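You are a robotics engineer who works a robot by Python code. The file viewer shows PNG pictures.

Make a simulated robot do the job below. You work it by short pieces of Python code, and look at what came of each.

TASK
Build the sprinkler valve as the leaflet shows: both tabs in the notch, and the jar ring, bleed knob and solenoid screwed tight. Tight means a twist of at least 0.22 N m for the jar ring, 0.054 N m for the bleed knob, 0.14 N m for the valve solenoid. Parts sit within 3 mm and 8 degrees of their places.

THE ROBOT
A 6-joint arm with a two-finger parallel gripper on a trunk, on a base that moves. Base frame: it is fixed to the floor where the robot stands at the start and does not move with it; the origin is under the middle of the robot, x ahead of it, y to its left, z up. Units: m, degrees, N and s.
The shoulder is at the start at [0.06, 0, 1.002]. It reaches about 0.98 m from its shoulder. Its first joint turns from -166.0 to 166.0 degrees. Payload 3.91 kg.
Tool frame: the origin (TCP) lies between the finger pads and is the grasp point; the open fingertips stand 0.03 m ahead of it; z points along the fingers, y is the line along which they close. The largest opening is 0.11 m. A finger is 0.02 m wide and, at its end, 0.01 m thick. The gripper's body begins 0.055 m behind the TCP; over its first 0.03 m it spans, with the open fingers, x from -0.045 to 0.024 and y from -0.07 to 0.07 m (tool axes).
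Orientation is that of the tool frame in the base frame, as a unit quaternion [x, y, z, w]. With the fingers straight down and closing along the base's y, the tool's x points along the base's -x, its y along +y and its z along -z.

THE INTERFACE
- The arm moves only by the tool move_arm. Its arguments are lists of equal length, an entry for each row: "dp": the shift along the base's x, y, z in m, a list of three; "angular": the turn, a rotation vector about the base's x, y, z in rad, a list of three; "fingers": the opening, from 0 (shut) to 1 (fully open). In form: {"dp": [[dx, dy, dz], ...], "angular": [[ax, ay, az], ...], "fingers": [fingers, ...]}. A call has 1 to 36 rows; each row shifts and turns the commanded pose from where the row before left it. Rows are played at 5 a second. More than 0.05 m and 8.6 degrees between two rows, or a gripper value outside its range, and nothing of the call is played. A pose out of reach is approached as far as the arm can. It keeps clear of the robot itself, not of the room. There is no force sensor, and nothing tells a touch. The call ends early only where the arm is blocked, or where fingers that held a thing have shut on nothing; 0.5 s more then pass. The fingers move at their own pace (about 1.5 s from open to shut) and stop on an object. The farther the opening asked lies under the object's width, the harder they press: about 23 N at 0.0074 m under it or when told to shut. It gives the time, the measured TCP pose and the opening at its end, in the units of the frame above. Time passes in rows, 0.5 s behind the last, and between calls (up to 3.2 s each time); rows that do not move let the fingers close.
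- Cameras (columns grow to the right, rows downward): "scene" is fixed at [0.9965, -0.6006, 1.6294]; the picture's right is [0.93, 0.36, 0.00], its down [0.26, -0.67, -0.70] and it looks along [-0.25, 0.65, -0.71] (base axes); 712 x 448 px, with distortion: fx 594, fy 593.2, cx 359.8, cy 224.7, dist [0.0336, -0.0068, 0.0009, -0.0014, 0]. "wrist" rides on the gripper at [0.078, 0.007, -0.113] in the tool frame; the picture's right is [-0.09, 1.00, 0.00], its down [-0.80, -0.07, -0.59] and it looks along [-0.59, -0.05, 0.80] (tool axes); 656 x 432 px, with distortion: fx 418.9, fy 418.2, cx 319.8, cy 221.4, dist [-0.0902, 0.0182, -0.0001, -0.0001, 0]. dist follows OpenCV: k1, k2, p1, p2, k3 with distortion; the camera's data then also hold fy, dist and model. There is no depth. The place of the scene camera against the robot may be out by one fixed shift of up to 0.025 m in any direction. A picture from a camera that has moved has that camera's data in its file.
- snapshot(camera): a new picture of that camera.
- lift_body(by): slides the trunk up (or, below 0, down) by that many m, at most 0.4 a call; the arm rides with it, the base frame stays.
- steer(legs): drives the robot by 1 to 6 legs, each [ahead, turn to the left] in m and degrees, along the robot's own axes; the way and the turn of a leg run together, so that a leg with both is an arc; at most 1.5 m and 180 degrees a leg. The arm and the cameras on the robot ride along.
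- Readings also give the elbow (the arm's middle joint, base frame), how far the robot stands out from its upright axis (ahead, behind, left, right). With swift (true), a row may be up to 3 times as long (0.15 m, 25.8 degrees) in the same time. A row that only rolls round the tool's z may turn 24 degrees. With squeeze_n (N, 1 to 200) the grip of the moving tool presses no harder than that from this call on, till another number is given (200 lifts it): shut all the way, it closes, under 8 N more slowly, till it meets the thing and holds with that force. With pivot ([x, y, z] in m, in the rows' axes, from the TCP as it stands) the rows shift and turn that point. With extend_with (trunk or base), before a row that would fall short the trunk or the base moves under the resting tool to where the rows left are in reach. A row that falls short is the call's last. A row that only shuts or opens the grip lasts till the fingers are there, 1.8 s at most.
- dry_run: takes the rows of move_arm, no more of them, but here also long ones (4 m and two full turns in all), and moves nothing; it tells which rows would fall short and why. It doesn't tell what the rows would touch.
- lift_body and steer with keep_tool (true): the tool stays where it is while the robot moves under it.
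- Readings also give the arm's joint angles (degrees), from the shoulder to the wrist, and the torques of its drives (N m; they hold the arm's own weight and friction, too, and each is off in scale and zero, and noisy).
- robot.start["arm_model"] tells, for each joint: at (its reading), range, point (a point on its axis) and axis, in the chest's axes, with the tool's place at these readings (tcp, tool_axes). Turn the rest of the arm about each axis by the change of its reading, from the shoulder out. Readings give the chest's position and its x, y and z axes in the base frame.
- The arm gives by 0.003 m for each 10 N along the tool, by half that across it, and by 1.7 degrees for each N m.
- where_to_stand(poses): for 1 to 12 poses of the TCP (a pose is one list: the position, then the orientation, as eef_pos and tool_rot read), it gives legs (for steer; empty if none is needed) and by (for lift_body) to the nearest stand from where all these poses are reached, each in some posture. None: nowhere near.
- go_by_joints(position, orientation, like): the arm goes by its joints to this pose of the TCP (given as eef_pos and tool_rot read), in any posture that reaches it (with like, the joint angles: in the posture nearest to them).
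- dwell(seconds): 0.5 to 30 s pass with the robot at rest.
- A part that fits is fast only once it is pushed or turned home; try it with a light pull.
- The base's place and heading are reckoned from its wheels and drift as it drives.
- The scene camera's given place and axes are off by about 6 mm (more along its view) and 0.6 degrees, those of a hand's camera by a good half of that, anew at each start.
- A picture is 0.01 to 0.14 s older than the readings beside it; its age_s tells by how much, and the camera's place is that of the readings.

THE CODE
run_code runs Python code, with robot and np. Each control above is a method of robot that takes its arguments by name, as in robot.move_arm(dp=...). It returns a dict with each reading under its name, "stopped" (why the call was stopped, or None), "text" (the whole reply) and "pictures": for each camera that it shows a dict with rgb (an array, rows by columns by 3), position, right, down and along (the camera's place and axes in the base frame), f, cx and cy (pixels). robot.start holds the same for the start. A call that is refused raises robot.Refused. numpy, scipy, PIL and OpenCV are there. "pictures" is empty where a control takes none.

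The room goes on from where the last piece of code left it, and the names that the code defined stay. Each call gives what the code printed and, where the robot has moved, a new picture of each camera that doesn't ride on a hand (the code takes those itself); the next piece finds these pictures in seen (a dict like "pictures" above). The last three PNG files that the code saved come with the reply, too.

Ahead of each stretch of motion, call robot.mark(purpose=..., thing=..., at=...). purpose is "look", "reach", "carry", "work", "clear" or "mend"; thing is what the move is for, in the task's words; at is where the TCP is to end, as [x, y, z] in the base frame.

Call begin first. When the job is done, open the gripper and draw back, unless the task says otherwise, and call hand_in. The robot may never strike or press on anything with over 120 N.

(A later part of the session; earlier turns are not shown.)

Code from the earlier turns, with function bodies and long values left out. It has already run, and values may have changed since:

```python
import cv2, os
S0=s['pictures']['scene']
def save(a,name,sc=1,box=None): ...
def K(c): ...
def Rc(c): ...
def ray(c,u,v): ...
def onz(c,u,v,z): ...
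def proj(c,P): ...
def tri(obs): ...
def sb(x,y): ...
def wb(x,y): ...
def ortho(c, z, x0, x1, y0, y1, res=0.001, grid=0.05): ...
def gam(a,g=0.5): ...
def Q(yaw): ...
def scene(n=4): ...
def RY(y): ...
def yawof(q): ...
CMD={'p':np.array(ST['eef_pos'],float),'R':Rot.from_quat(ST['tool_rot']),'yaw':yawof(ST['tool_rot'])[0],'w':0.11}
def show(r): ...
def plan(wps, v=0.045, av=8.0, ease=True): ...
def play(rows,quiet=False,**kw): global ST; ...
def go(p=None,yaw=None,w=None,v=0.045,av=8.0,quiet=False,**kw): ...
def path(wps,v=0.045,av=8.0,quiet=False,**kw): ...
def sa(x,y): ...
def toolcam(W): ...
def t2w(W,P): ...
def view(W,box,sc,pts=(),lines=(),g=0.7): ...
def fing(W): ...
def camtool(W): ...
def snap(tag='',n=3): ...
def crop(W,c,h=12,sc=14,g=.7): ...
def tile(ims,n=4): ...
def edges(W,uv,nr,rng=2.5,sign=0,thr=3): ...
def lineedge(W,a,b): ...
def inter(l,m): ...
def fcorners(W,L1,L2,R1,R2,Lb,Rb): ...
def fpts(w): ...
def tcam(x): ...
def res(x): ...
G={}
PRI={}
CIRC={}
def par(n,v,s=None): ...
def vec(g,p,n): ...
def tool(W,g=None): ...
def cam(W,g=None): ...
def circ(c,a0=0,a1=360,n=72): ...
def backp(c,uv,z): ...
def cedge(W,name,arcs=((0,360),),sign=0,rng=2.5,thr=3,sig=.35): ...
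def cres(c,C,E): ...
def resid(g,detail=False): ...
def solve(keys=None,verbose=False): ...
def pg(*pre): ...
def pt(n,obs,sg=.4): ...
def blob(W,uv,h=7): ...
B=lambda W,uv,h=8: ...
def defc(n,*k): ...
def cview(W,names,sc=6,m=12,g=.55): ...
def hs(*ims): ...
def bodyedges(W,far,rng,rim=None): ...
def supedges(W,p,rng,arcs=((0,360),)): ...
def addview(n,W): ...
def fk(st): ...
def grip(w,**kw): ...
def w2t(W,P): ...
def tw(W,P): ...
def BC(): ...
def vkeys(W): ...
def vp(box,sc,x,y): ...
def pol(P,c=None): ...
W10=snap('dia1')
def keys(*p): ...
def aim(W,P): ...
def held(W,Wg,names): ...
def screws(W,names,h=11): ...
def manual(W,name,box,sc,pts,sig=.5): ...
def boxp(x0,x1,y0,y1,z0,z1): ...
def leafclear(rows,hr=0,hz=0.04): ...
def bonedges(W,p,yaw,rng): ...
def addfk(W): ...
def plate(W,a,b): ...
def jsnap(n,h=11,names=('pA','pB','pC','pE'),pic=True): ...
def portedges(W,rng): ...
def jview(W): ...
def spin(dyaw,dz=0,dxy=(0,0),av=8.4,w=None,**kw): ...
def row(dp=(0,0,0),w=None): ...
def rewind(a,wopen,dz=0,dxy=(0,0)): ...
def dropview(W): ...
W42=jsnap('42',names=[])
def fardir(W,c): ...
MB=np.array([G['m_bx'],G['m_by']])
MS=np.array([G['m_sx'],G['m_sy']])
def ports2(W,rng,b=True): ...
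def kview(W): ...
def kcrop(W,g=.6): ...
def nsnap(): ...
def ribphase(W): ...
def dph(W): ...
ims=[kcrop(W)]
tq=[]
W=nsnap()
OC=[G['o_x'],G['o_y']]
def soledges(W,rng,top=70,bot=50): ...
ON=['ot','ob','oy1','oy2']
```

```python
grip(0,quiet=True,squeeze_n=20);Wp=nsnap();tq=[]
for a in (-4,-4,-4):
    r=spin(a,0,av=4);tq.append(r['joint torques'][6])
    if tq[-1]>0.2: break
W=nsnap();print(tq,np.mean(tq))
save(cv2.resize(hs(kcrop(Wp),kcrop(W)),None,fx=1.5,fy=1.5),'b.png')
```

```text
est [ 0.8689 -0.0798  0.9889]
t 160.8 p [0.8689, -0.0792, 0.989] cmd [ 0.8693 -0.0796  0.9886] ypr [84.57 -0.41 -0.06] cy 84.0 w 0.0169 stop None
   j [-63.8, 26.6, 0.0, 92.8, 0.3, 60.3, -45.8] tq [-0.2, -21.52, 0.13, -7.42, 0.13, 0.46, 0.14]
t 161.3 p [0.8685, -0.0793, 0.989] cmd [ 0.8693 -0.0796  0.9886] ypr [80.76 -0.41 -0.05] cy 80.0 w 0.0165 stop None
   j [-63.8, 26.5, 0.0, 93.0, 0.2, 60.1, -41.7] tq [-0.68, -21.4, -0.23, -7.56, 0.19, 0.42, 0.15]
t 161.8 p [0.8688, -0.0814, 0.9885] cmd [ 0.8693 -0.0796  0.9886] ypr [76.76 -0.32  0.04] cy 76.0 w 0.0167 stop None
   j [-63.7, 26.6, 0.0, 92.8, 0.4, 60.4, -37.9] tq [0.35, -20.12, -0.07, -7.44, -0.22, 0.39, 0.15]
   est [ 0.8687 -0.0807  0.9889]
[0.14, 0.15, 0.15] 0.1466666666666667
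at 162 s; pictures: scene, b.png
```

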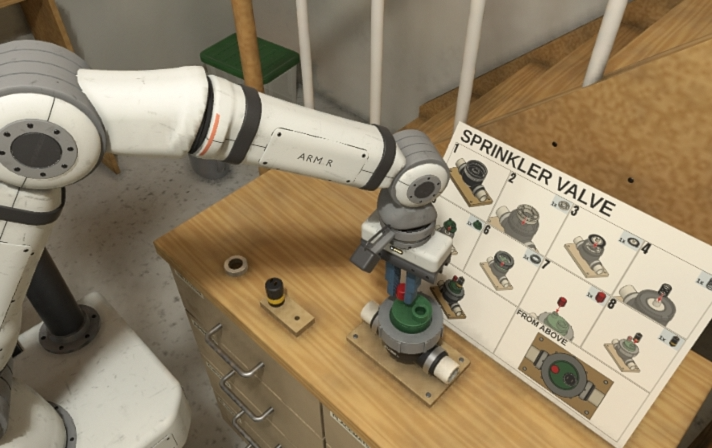

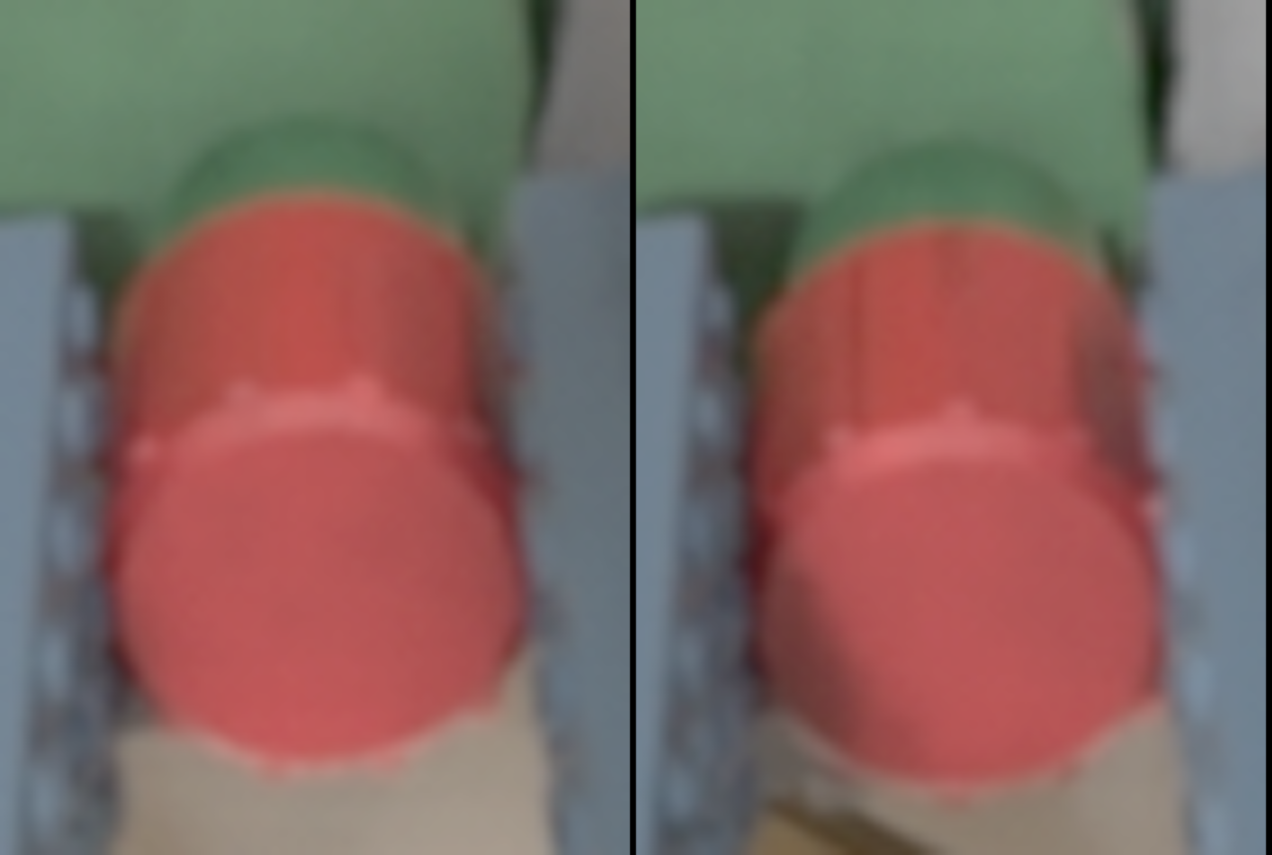

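```python
robot.mark(purpose='clear',thing='bleed knob',at=[*MB,1.02])
grip(0.032,quiet=True)
OC=[G['o_x'],G['o_y']]
robot.mark(purpose='reach',thing='solenoid',at=[*OC,0.8986])
r=path([([*CMD['p'][:2],1.012],79,0.036),([0.85,-0.079,1.025],87,0.042),([0.70,-0.077,1.0],120,0.046),([0.663,-0.076,0.965],132,0.046),([*OC,0.935],140,0.046)],v=[.018,.03,.045,.035,.022],av=8.4,squeeze_n=200)
WA=nsnap();save(gam(WA,.8),'a.png',2)
SA=scene();save(gam(SA,.6),'b.png',9,(360,265,460,375))
for rng in (4,2): soledges(WA,rng);solve(vkeys(WA))
solve(keys('o_')+vkeys(WA));pg('o_');print(tool(WA)[0]);save(cview(WA,ON,7,25,.7),'c.png')
```

```text
t 165.1 p [0.6576, -0.0752, 0.9349] cmd [ 0.6578 -0.0761  0.935 ] ypr [140.23  -0.15  -0.07] cy 140.0 w 0.045 stop None
   j [-82.9, 13.9, 0.0, 122.4, 0.3, 43.5, -82.2] tq [-0.07, -14.44, 0.12, -6.26, 0.04, -0.04, 0.06]
   est [ 0.6572 -0.0756  0.9347]
o_x=657.8(0.0) o_y=-76.1(0.1) o_z=884.4(0.2) o_r=13.9(0.1) o_zb=841.9(0.2) o_y1=850.2(0.2) o_y2=861.2(0.2)
[ 0.6582 -0.0762  0.9341]
at 165 s; pictures: scene, a.png, b.png, c.png
```

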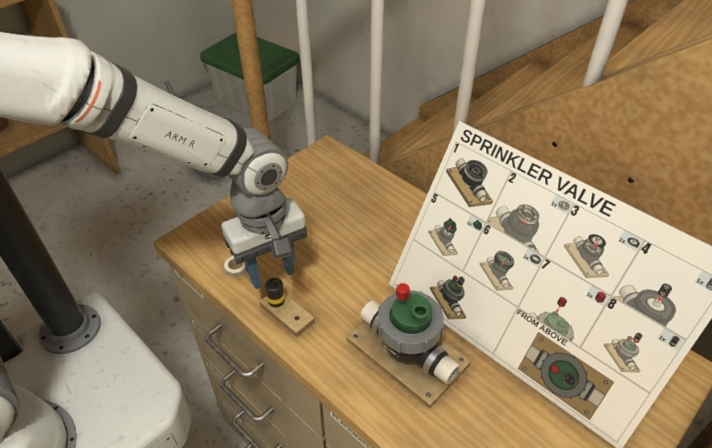

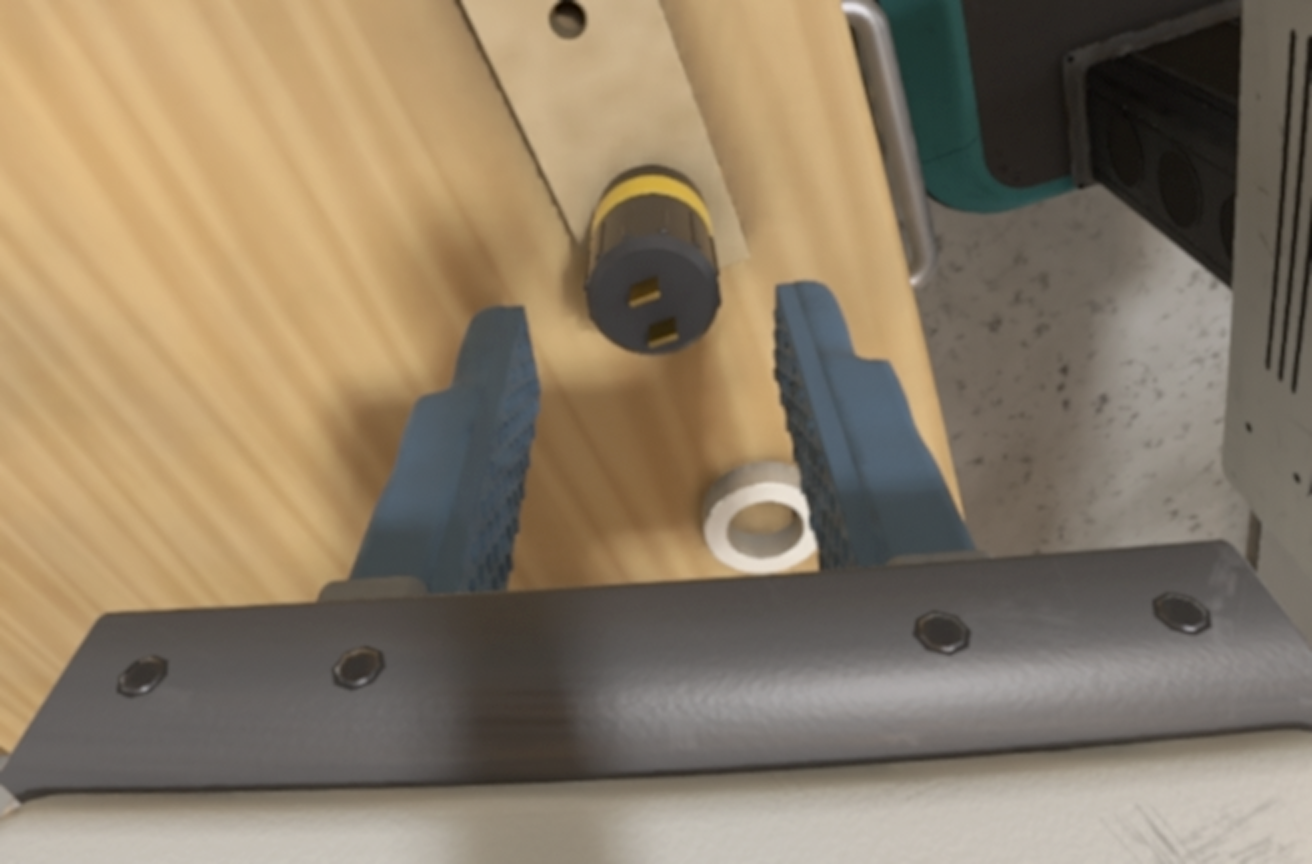

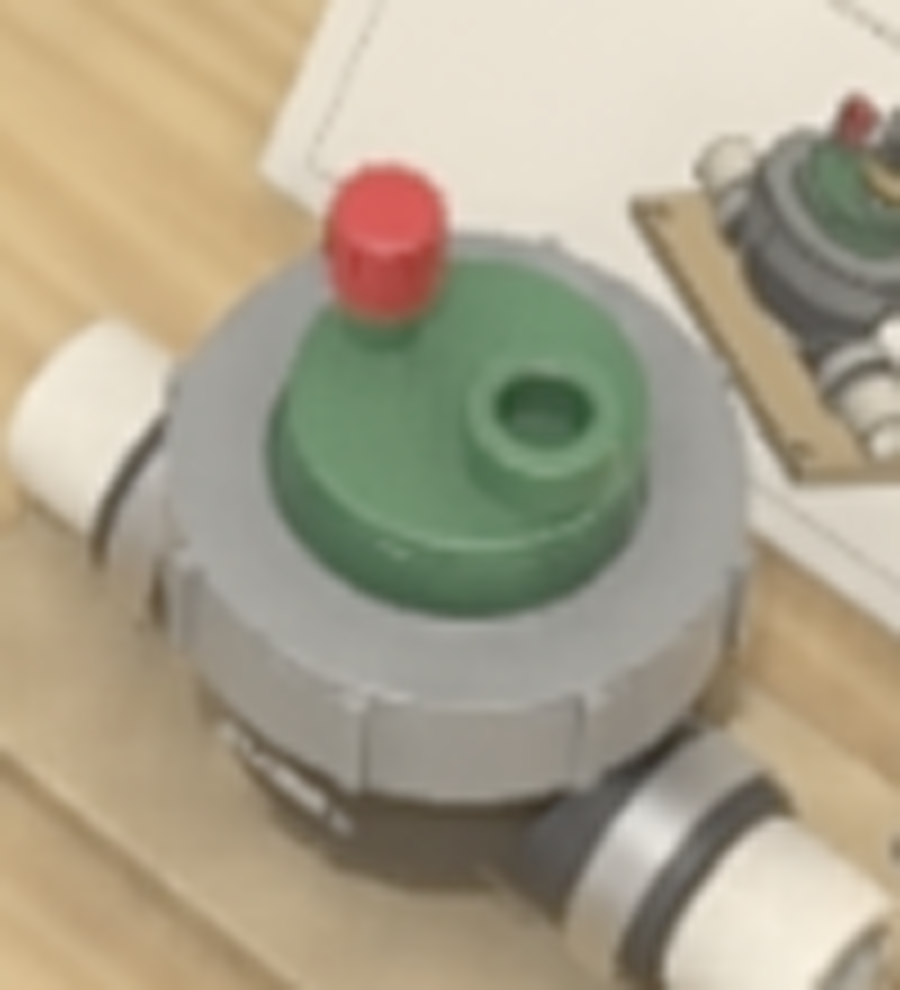

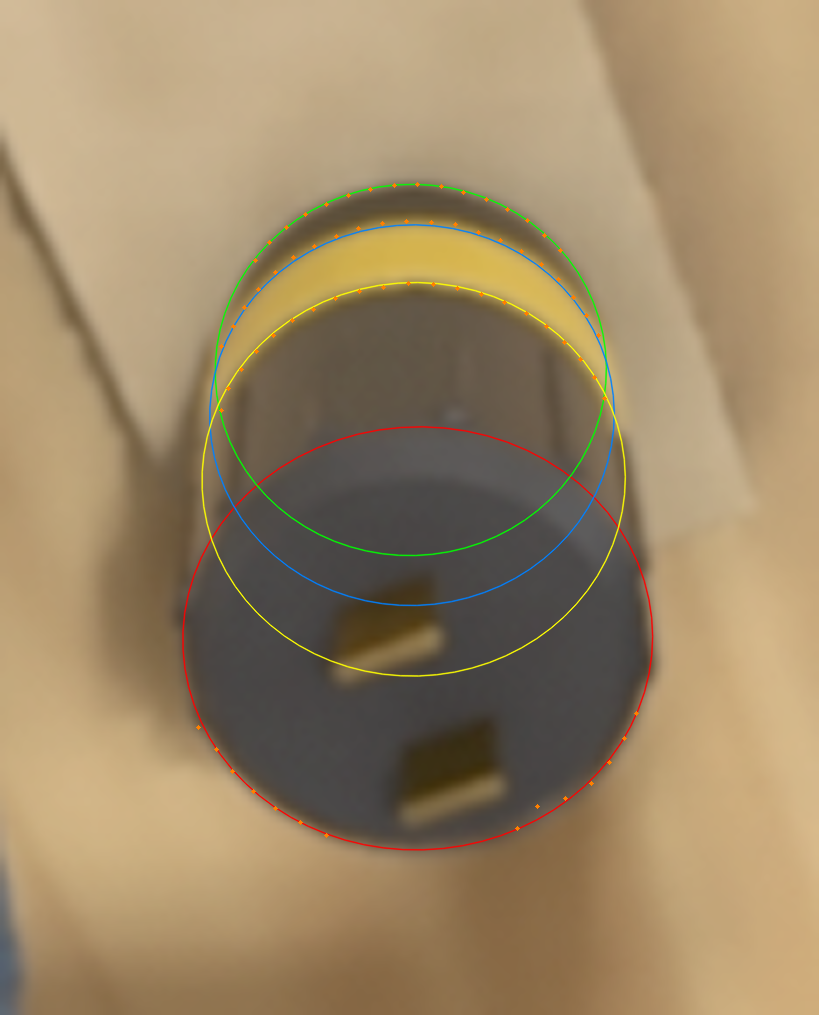

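```python
r=go(aim(WA,[*OC,0.8992])+[0.0007,0,0],140,0.040,v=0.013)
WB=nsnap()
def soledges2(W,rng):
    a=fardir(W,OC);cedge(W,'ot',[(a-65,a-30),(a+35,a+65)],1,rng,5,sig=.6);cedge(W,'ob',[(a+130,a+230)],1,rng,3,sig=.5)
    cedge(W,'oy1',[(a+120,a+240)],-1,rng,3,sig=.4);cedge(W,'oy2',[(a+120,a+240)],1,rng,3,sig=.4)
for rng in (4,2): soledges2(WB,rng);solve(vkeys(WB))
print(tool(WB)[0],w2t(WB,[*OC,.875]));save(cview(WB,ON,6,35,.7),'c.png')
```

```text
t 166.2 p [0.6576, -0.0781, 0.9001] cmd [ 0.6581 -0.0761  0.9001] ypr [140.12  -0.25  -0.03] cy 140.0 w 0.0405 stop None
   j [-82.7, 17.4, 0.0, 124.2, 0.4, 38.3, -82.4] tq [-0.32, -15.78, -0.05, -5.94, 0.03, -0.04, -0.01]
   est [ 0.658  -0.0773  0.9006]
[ 0.6587 -0.0773  0.9004] [-0.0013 -0.0003  0.0254]
at 166 s; pictures: scene, c.png
```

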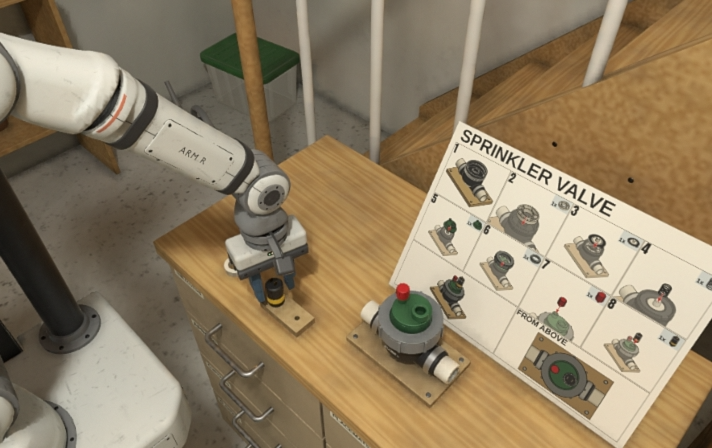

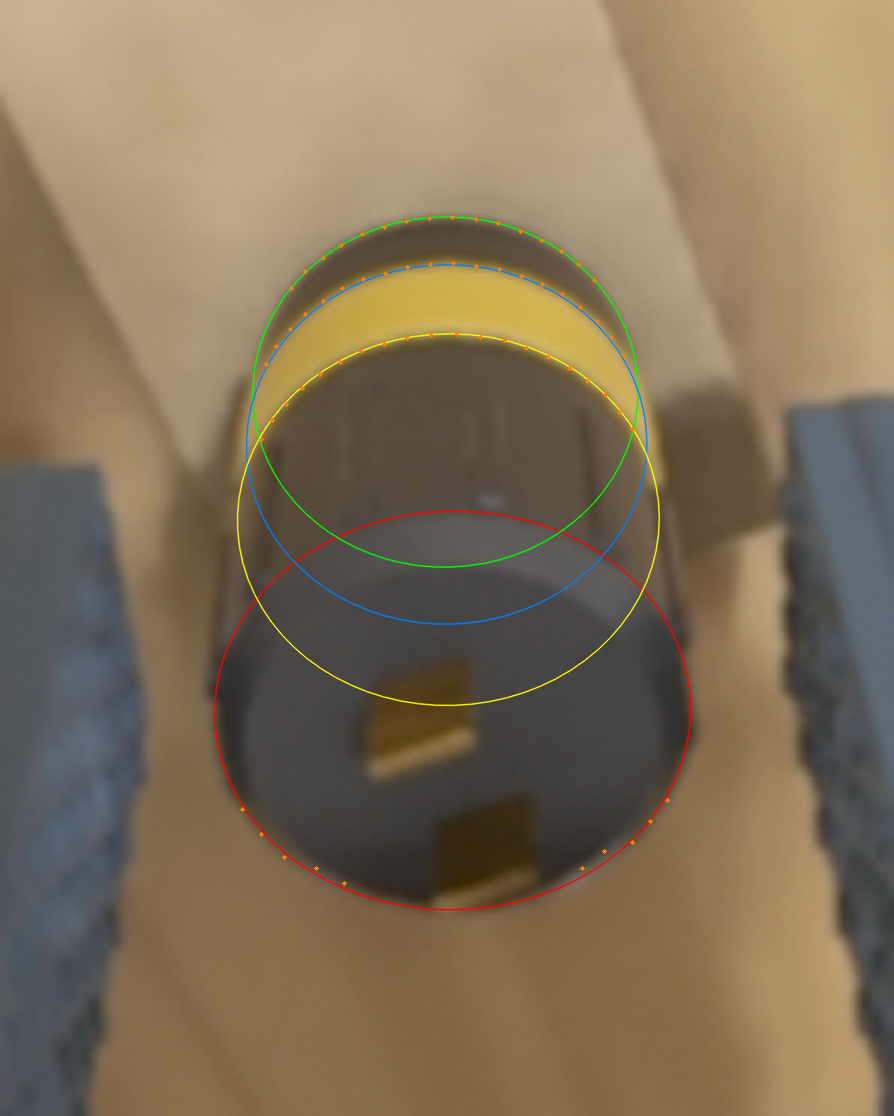

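```python
p=CMD['p']+[-0.0008,0.0011,-0.0005]
r=play(np.array([np.r_[p,140,0.036],np.r_[p,140,0]]),squeeze_n=24)
WC=nsnap()
for i in range(2): PRI['v%s_%d'%(WC['n'],i)]=(0,.002)
for rng in (4,2): soledges2(WC,rng);solve(vkeys(WC))
HO=w2t(WC,[*OC,.841]);print(tool(WC)[0],HO);save(cview(WC,ON,6,35,.7),'c.png')
```

```text
t 167.0 p [0.657, -0.0765, 0.8992] cmd [ 0.6573 -0.075   0.8996] ypr [140.12  -0.29  -0.14] cy 140.0 w 0.0266 stop None
   j [-83.0, 17.7, 0.0, 124.1, 0.4, 38.1, -82.2] tq [0.24, -15.5, 0.07, -6.28, 0.13, -0.07, 0.01]
   est [ 0.6568 -0.0756  0.8989]
[ 0.6573 -0.0758  0.8993] [0.0008 0.0001 0.0583]
at 167 s; pictures: scene, c.png
```

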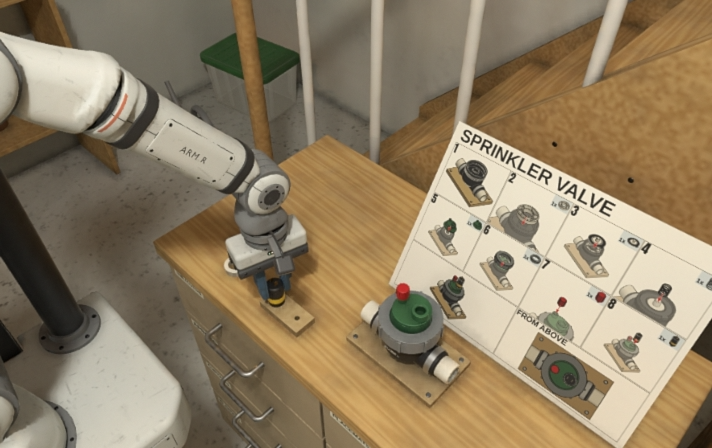

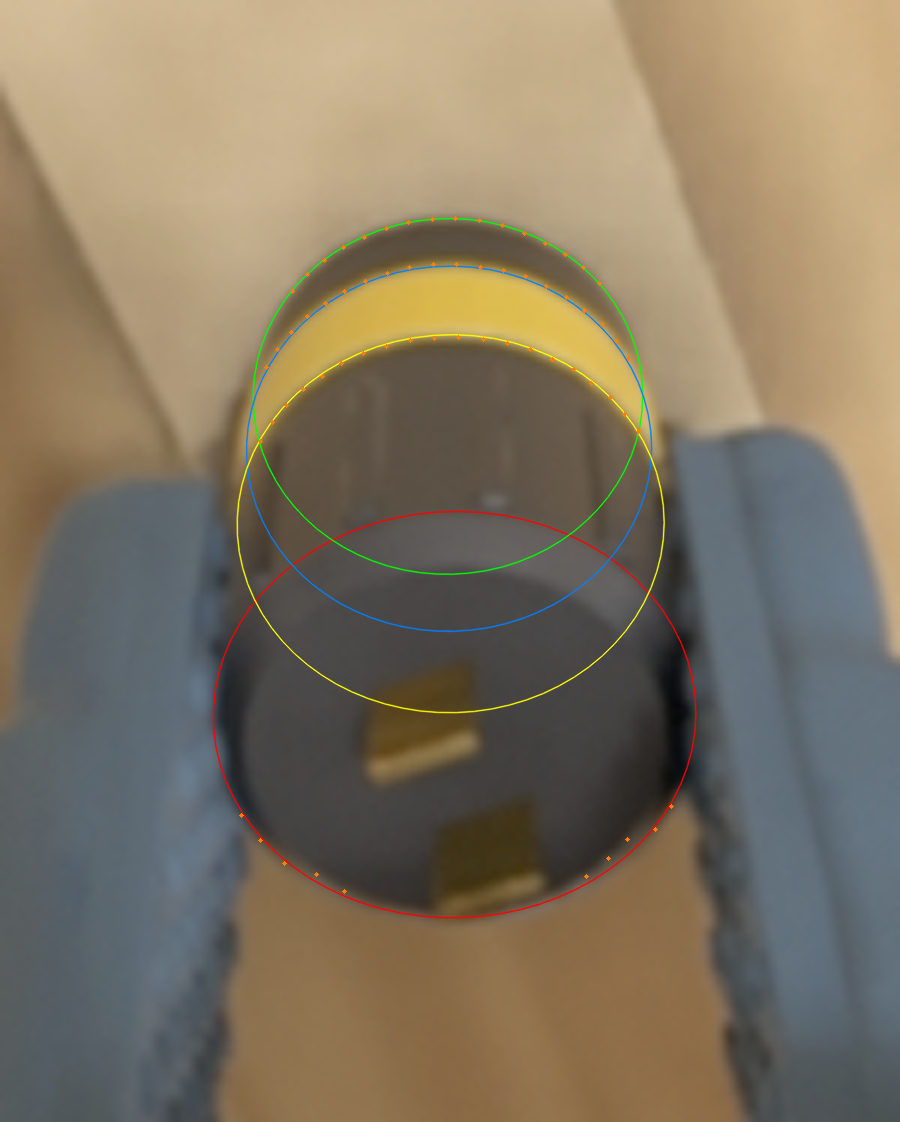

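```python
tg=MS-RY(201).apply(HO)[:2]+[0.0005,-0.0003]
robot.mark(purpose='carry',thing='solenoid into the big port of the bonnet',at=[*MS,1.015])
r=path([([*CMD['p'][:2],0.922],140,None),([0.675,-0.077,0.985],153,None),([0.77,-0.085,1.055],174,None),([0.885,-0.093,1.066],195,None),([*tg,1.05],201,None)],v=[.011,.035,.04,.035,.015],av=8.4)
WD=nsnap()
def oview(W): return view(cam(W),(225,15,435,245),5,lines=held(W,WC,['ot','oy1'])+[circ(CIRC[k](G)) for k in ('msc','mso','md','mbb')],g=.6)
save(oview(WD),'a.png');save(WD,'b.png',2)
SD_=scene();save(gam(SD_,.6),'c.png',9,(365,235,465,345))
```

```text
t 170.0 p [0.8996, -0.0958, 1.0507] cmd [ 0.9004 -0.0939  1.05  ] ypr [-158.68   -0.11   -0.02] cy 201.0 w 0.0266 stop None
   j [-60.8, 26.2, 0.0, 83.5, 0.1, 70.5, -165.2] tq [0.0, -21.23, 0.05, -8.47, -0.02, -0.14, 0.06]
   est [ 0.8997 -0.0938  1.0498]
at 170 s; pictures: scene, a.png, b.png, c.png
```

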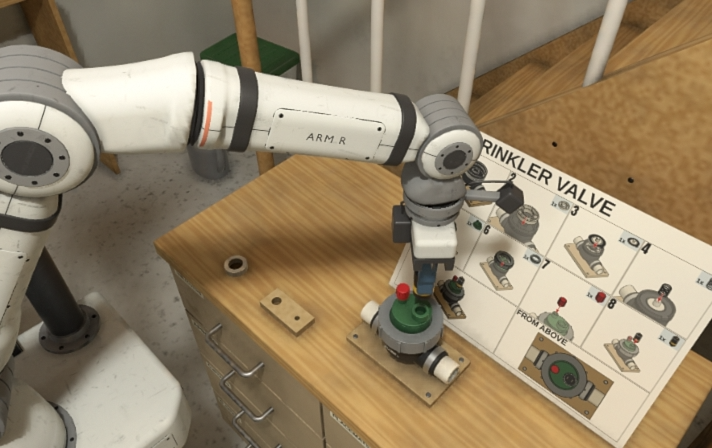

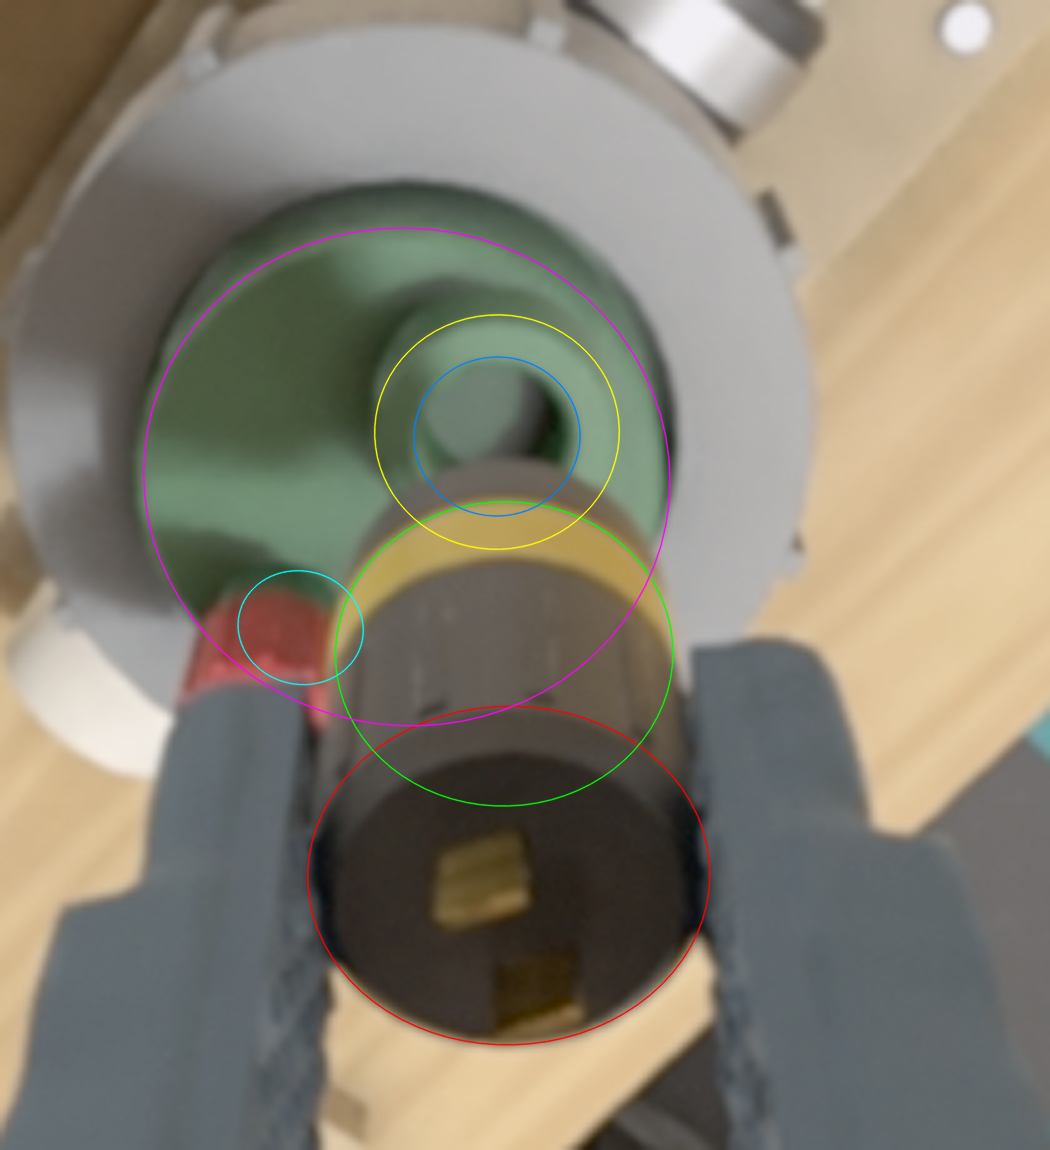

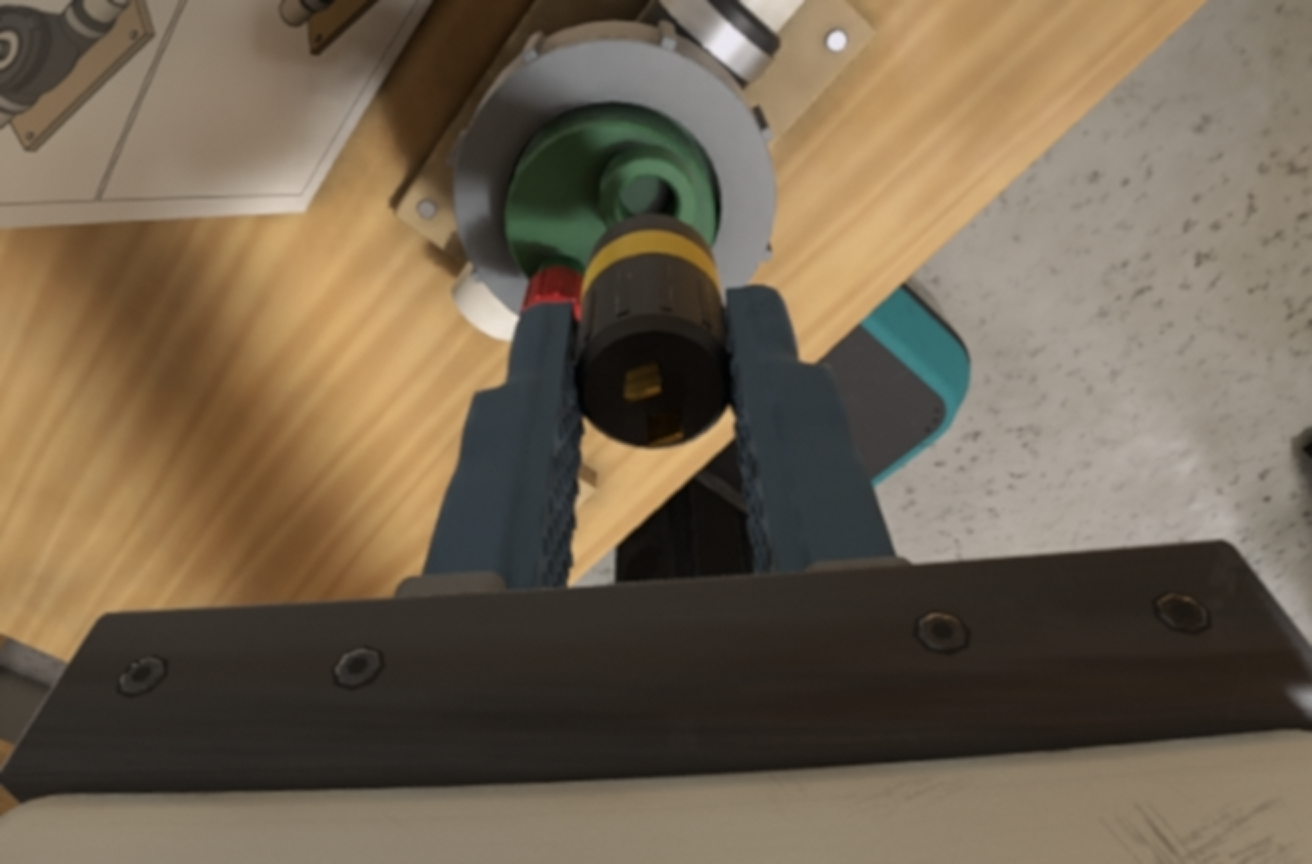

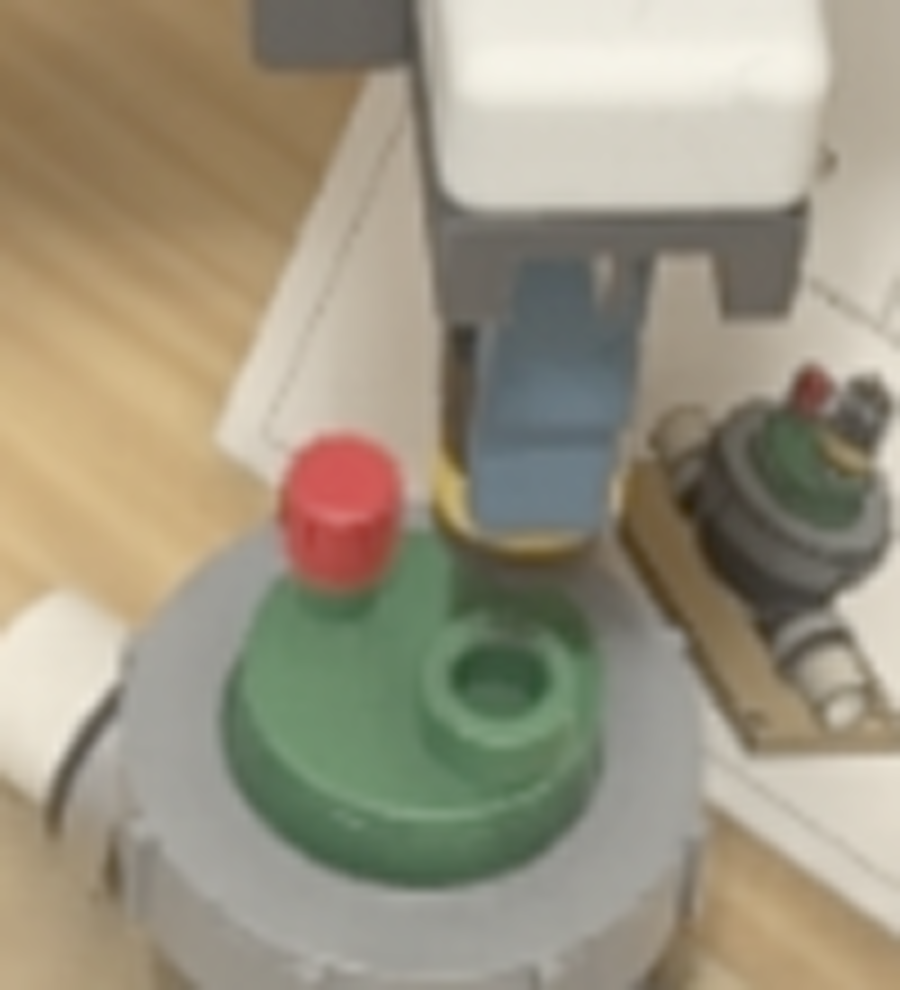

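```python
pt('pB',[B(WD,wb(836,40),9)]);pt('pC',[B(WD,wb(427,209),8)]);solve(vkeys(WD))
for n,v in dict(q_x=MS[0],q_y=MS[1]).items(): par(n,v,.002)
defc('qc','q_x','q_y','m_zt','m_rc')
manual(WD,'qc',(225,15),5,[(414,455),(414,420),(440,378),(492,359),(548,378),(574,425),(572,460)])
solve(keys('q_'));pg('q_');QS=np.array([G['q_x'],G['q_y']])
e=QS-tw(WD,HO+[0,0,.01])[:2];print(e,tool(WD)[0])
r=go(np.r_[CMD['p'][:2]+e,1.0245],v=0.01)
WE=nsnap()
for k,h in (('pB',10),('pC',8)): pt(k,[B(WE,blob(WE,proj(cam(WE),vec(G,k,3))[0],h),h)])
solve(vkeys(WE));e=QS-tw(WE,HO+[0,0,.01])[:2];print(e,tool(WE)[0],tw(WE,HO))
defc('qo','q_x','q_y','m_z','n_sro');defc('qb','q_x','q_y','m_zdt','n_sro')
def oview(W): return view(cam(W),(225,15,445,245),5,lines=held(W,WC,['ot','oy1'])+[circ(CIRC[k](G)) for k in ('qc','qo','qb')],pts=[[vec(G,'pB',3)]],g=.6)
save(oview(WE),'a.png');save(oview(WD),'b.png')
```

```text
q_x=900.1(0.2) q_y=-92.9(0.1)
[0.     0.0005] [ 0.8994 -0.0936  1.0498]
t 171.3 p [0.899, -0.0933, 1.025] cmd [ 0.9004 -0.0934  1.0245] ypr [-158.8    -0.23   -0.04] cy 201.0 w 0.0266 stop None
   j [-60.8, 27.2, 0.0, 86.0, 0.1, 67.1, -165.1] tq [0.06, -21.65, -0.3, -8.62, 0.14, -0.11, -0.06]
   est [ 0.8994 -0.0936  1.0246]
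[0.0004 0.0004] [ 0.8991 -0.0935  1.0247] [ 0.8997 -0.0933  0.9664]
at 171 s; pictures: scene, a.png, b.png
```

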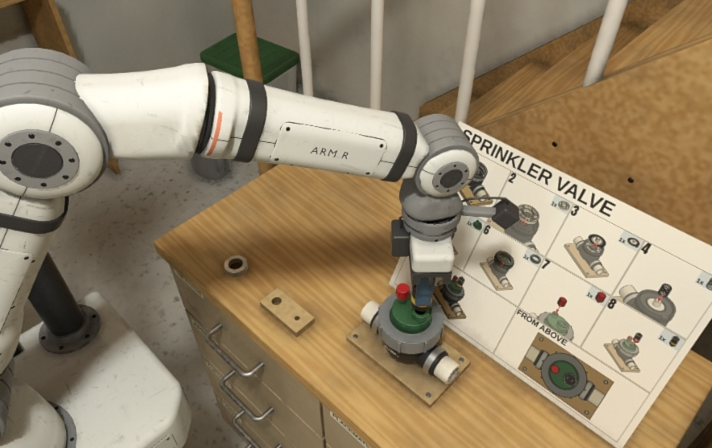

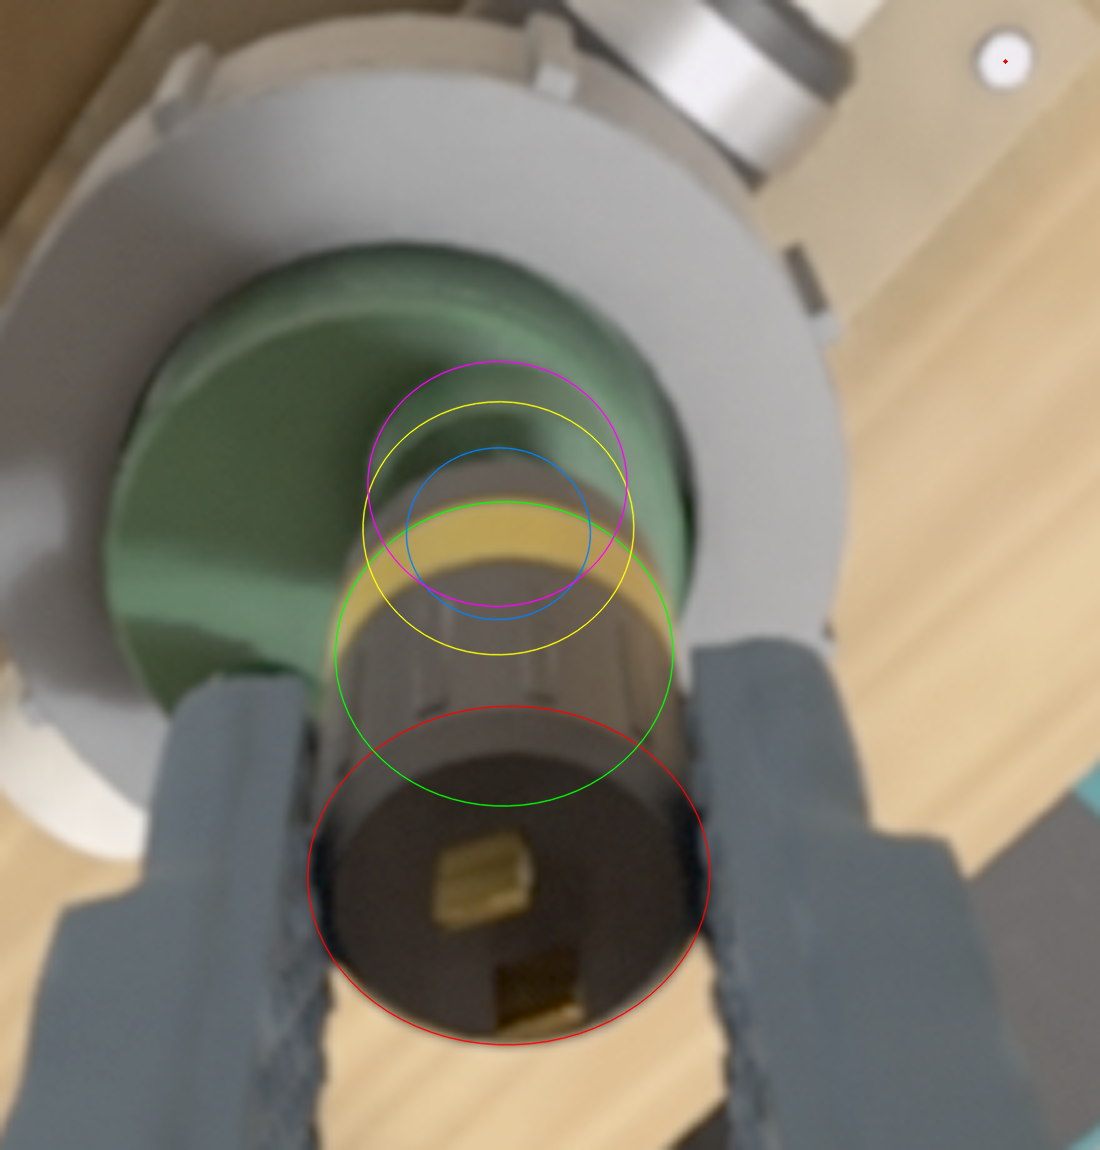

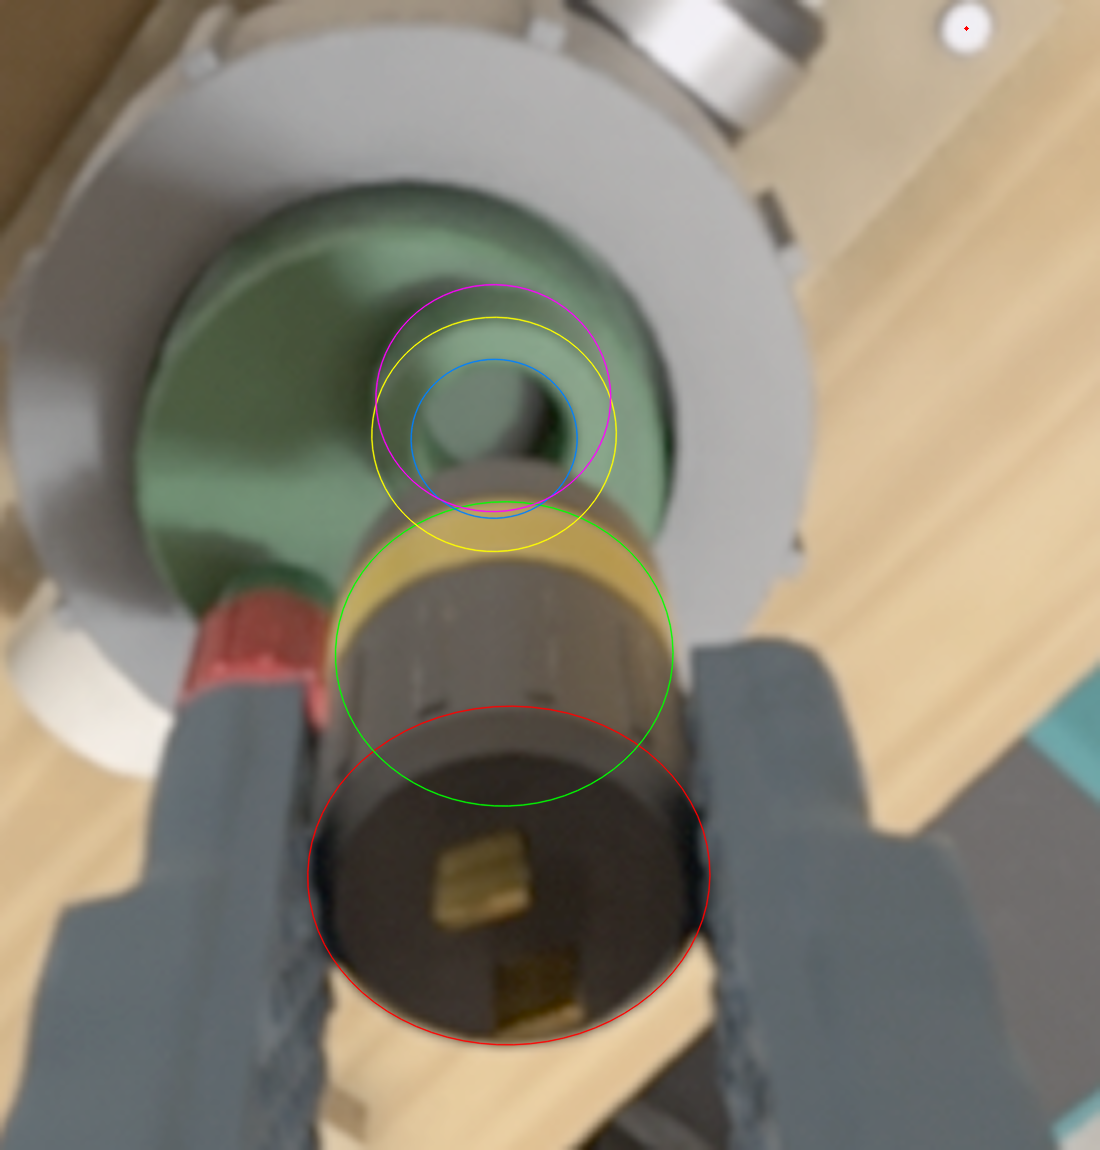

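```python
p=CMD['p'][:2]+[0.0004,0.0003]
r=path([(np.r_[p,1.022],None,None),(np.r_[p,1.0155],None,None)],v=0.003)
for i in range(2):
    if r['joint torques'][1]>-19.9: break
    r=go(CMD['p']+[0,0,-0.002],v=0.002)
WF=nsnap()
for k,h in (('pB',10),): pt(k,[B(WF,blob(WF,proj(cam(WF),vec(G,k,3))[0],h),h)])
solve(vkeys(WF));e=QS-tw(WF,HO+[0,0,.01])[:2];print(e,tool(WF)[0],tw(WF,HO))
save(oview(WF),'a.png')
```

```text
t 172.6 p [0.9002, -0.0937, 1.0159] cmd [ 0.9008 -0.0931  1.0155] ypr [-158.8    -0.23   -0.04] cy 201.0 w 0.0266 stop None
   j [-60.8, 27.7, 0.0, 86.6, 0.1, 66.0, -165.2] tq [-0.04, -20.91, 0.14, -8.68, -0.06, -0.15, 0.02]
t 173.3 p [0.8986, -0.0934, 1.0152] cmd [ 0.9008 -0.0931  1.0135] ypr [-158.8    -0.36    0.05] cy 201.0 w 0.0266 stop None
   j [-60.8, 27.8, 0.0, 86.6, 0.2, 65.9, -165.2] tq [0.19, -21.23, 0.31, -9.47, -0.11, -0.49, 0.02]
t 173.8 p [0.8984, -0.0935, 1.015] cmd [ 0.9008 -0.0931  1.0115] ypr [-158.8    -0.32   -0.18] cy 201.0 w 0.0266 stop None
   j [-60.8, 27.8, 0.0, 86.8, 0.2, 65.7, -165.2] tq [-0.24, -20.01, 0.0, -7.95, -0.13, -0.29, 0.07]
   est [ 0.8995 -0.0934  1.0139]
[0.0002 0.0003] [ 0.8994 -0.0935  1.0139] [ 0.9    -0.0932  0.9555]
at 174 s; pictures: scene, a.png
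```

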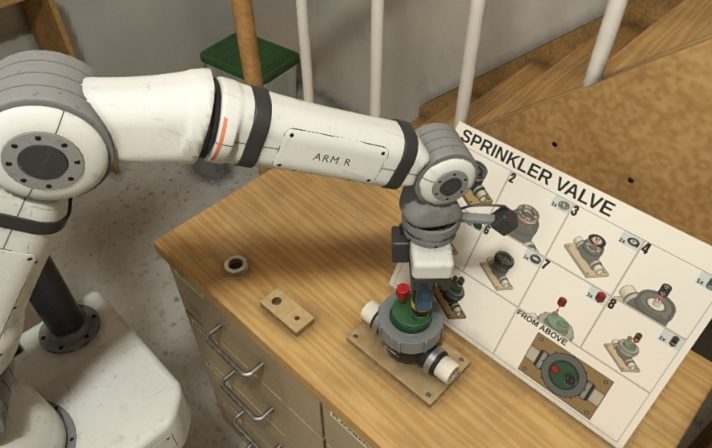

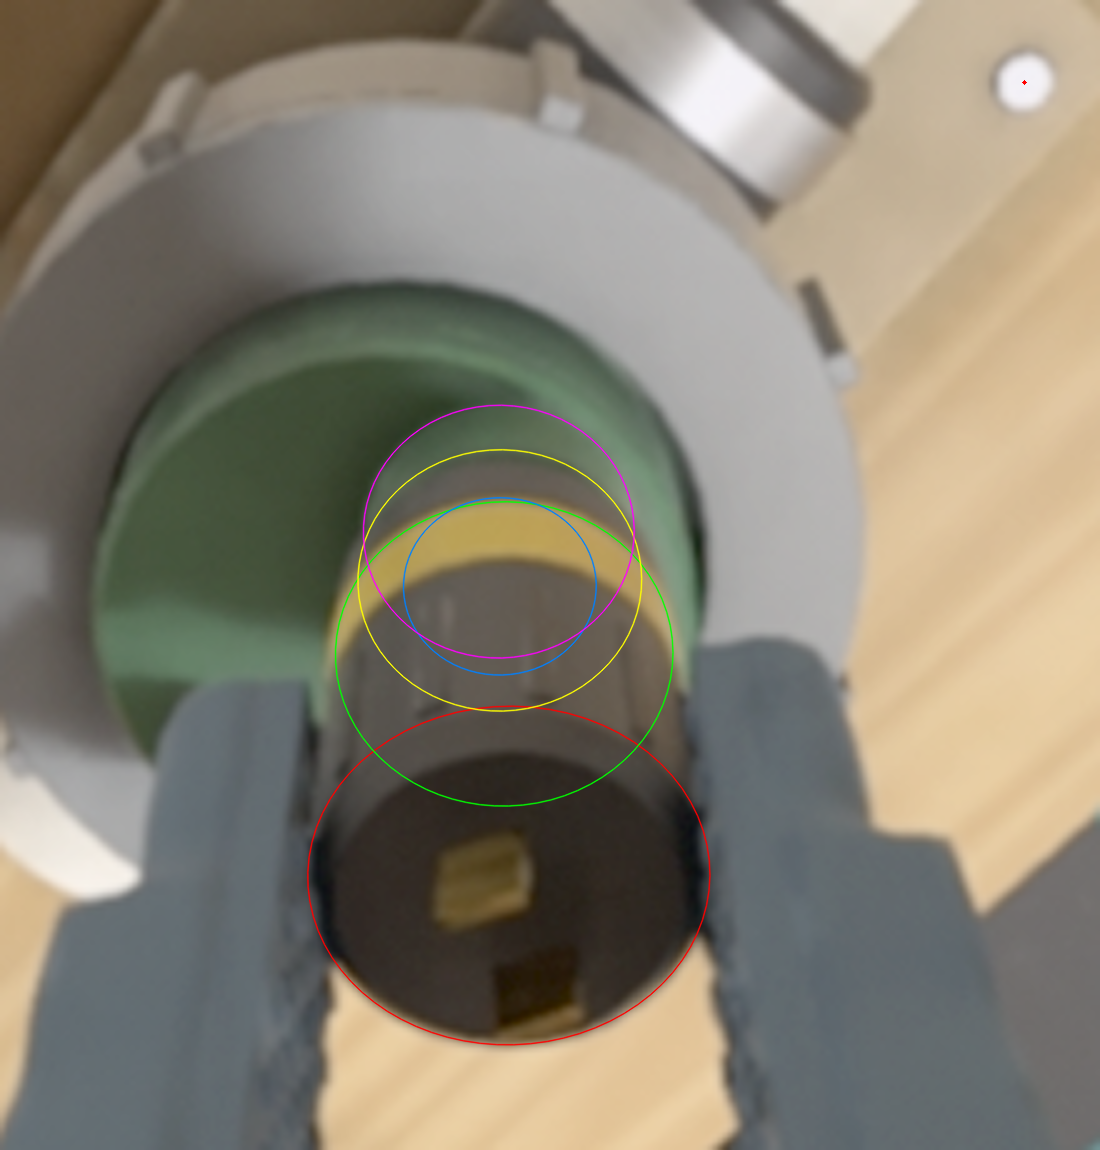

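```python
robot.mark(purpose='work',thing='screw the solenoid tight',at=[*QS,1.0095])
def ocrop(W,g=.55): return cv2.resize(gam(W,g)[90:230,280:375],None,fx=4,fy=4,interpolation=cv2.INTER_CUBIC)
def spine(a,dz,off,dxy=(0,0),av=20):
    rows=plan([(CMD['p']+[dxy[0],dxy[1],dz],CMD['yaw']+a,None)],av=av);o0=RY(CMD['yaw']).apply(off)
    for x in rows: x[:3]+=o0-RY(x[3]).apply(off)
    return play(rows)
ims=[ocrop(WF)];off=np.array([0.0006,0.0,0])
for a,dxy in ((-165,(-0.0002,-0.0002)),(-165,(0,0))):
    r=spine(a,-0.0006,off,dxy);W=nsnap();ims.append(ocrop(W))
    if r['stopped'] or abs(r['joint torques'][6])>0.2: break
save(hs(*ims),'b.png');save(oview(W),'a.png')
S=scene();save(gam(S,.6),'c.png',9,(365,235,465,345))
```

```text
t 176.2 p [0.9009, -0.0932, 1.0144] cmd [ 0.9017 -0.0927  1.0109] ypr [36.   -0.58 -0.07] cy 36.0 w 0.0266 stop None
   j [-60.8, 27.6, 0.0, 87.1, 0.0, 64.7, 0.1] tq [-0.23, -19.1, -0.13, -6.34, 0.24, 0.32, 0.04]
   est [ 0.9011 -0.0928  1.0137]
t 178.7 p [0.9006, -0.0932, 1.0124] cmd [ 0.9008 -0.0935  1.0103] ypr [-129.07   -0.15    0.05] cy -129.0 w 0.0266 stop None
   j [-60.8, 27.9, 0.0, 86.9, 0.0, 65.4, 165.1] tq [-0.05, -17.5, -0.14, -7.41, -0.11, -0.59, 0.03]
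   est [ 0.9005 -0.0932  1.0118]
at 179 s; pictures: scene, b.png, a.png, c.png
```

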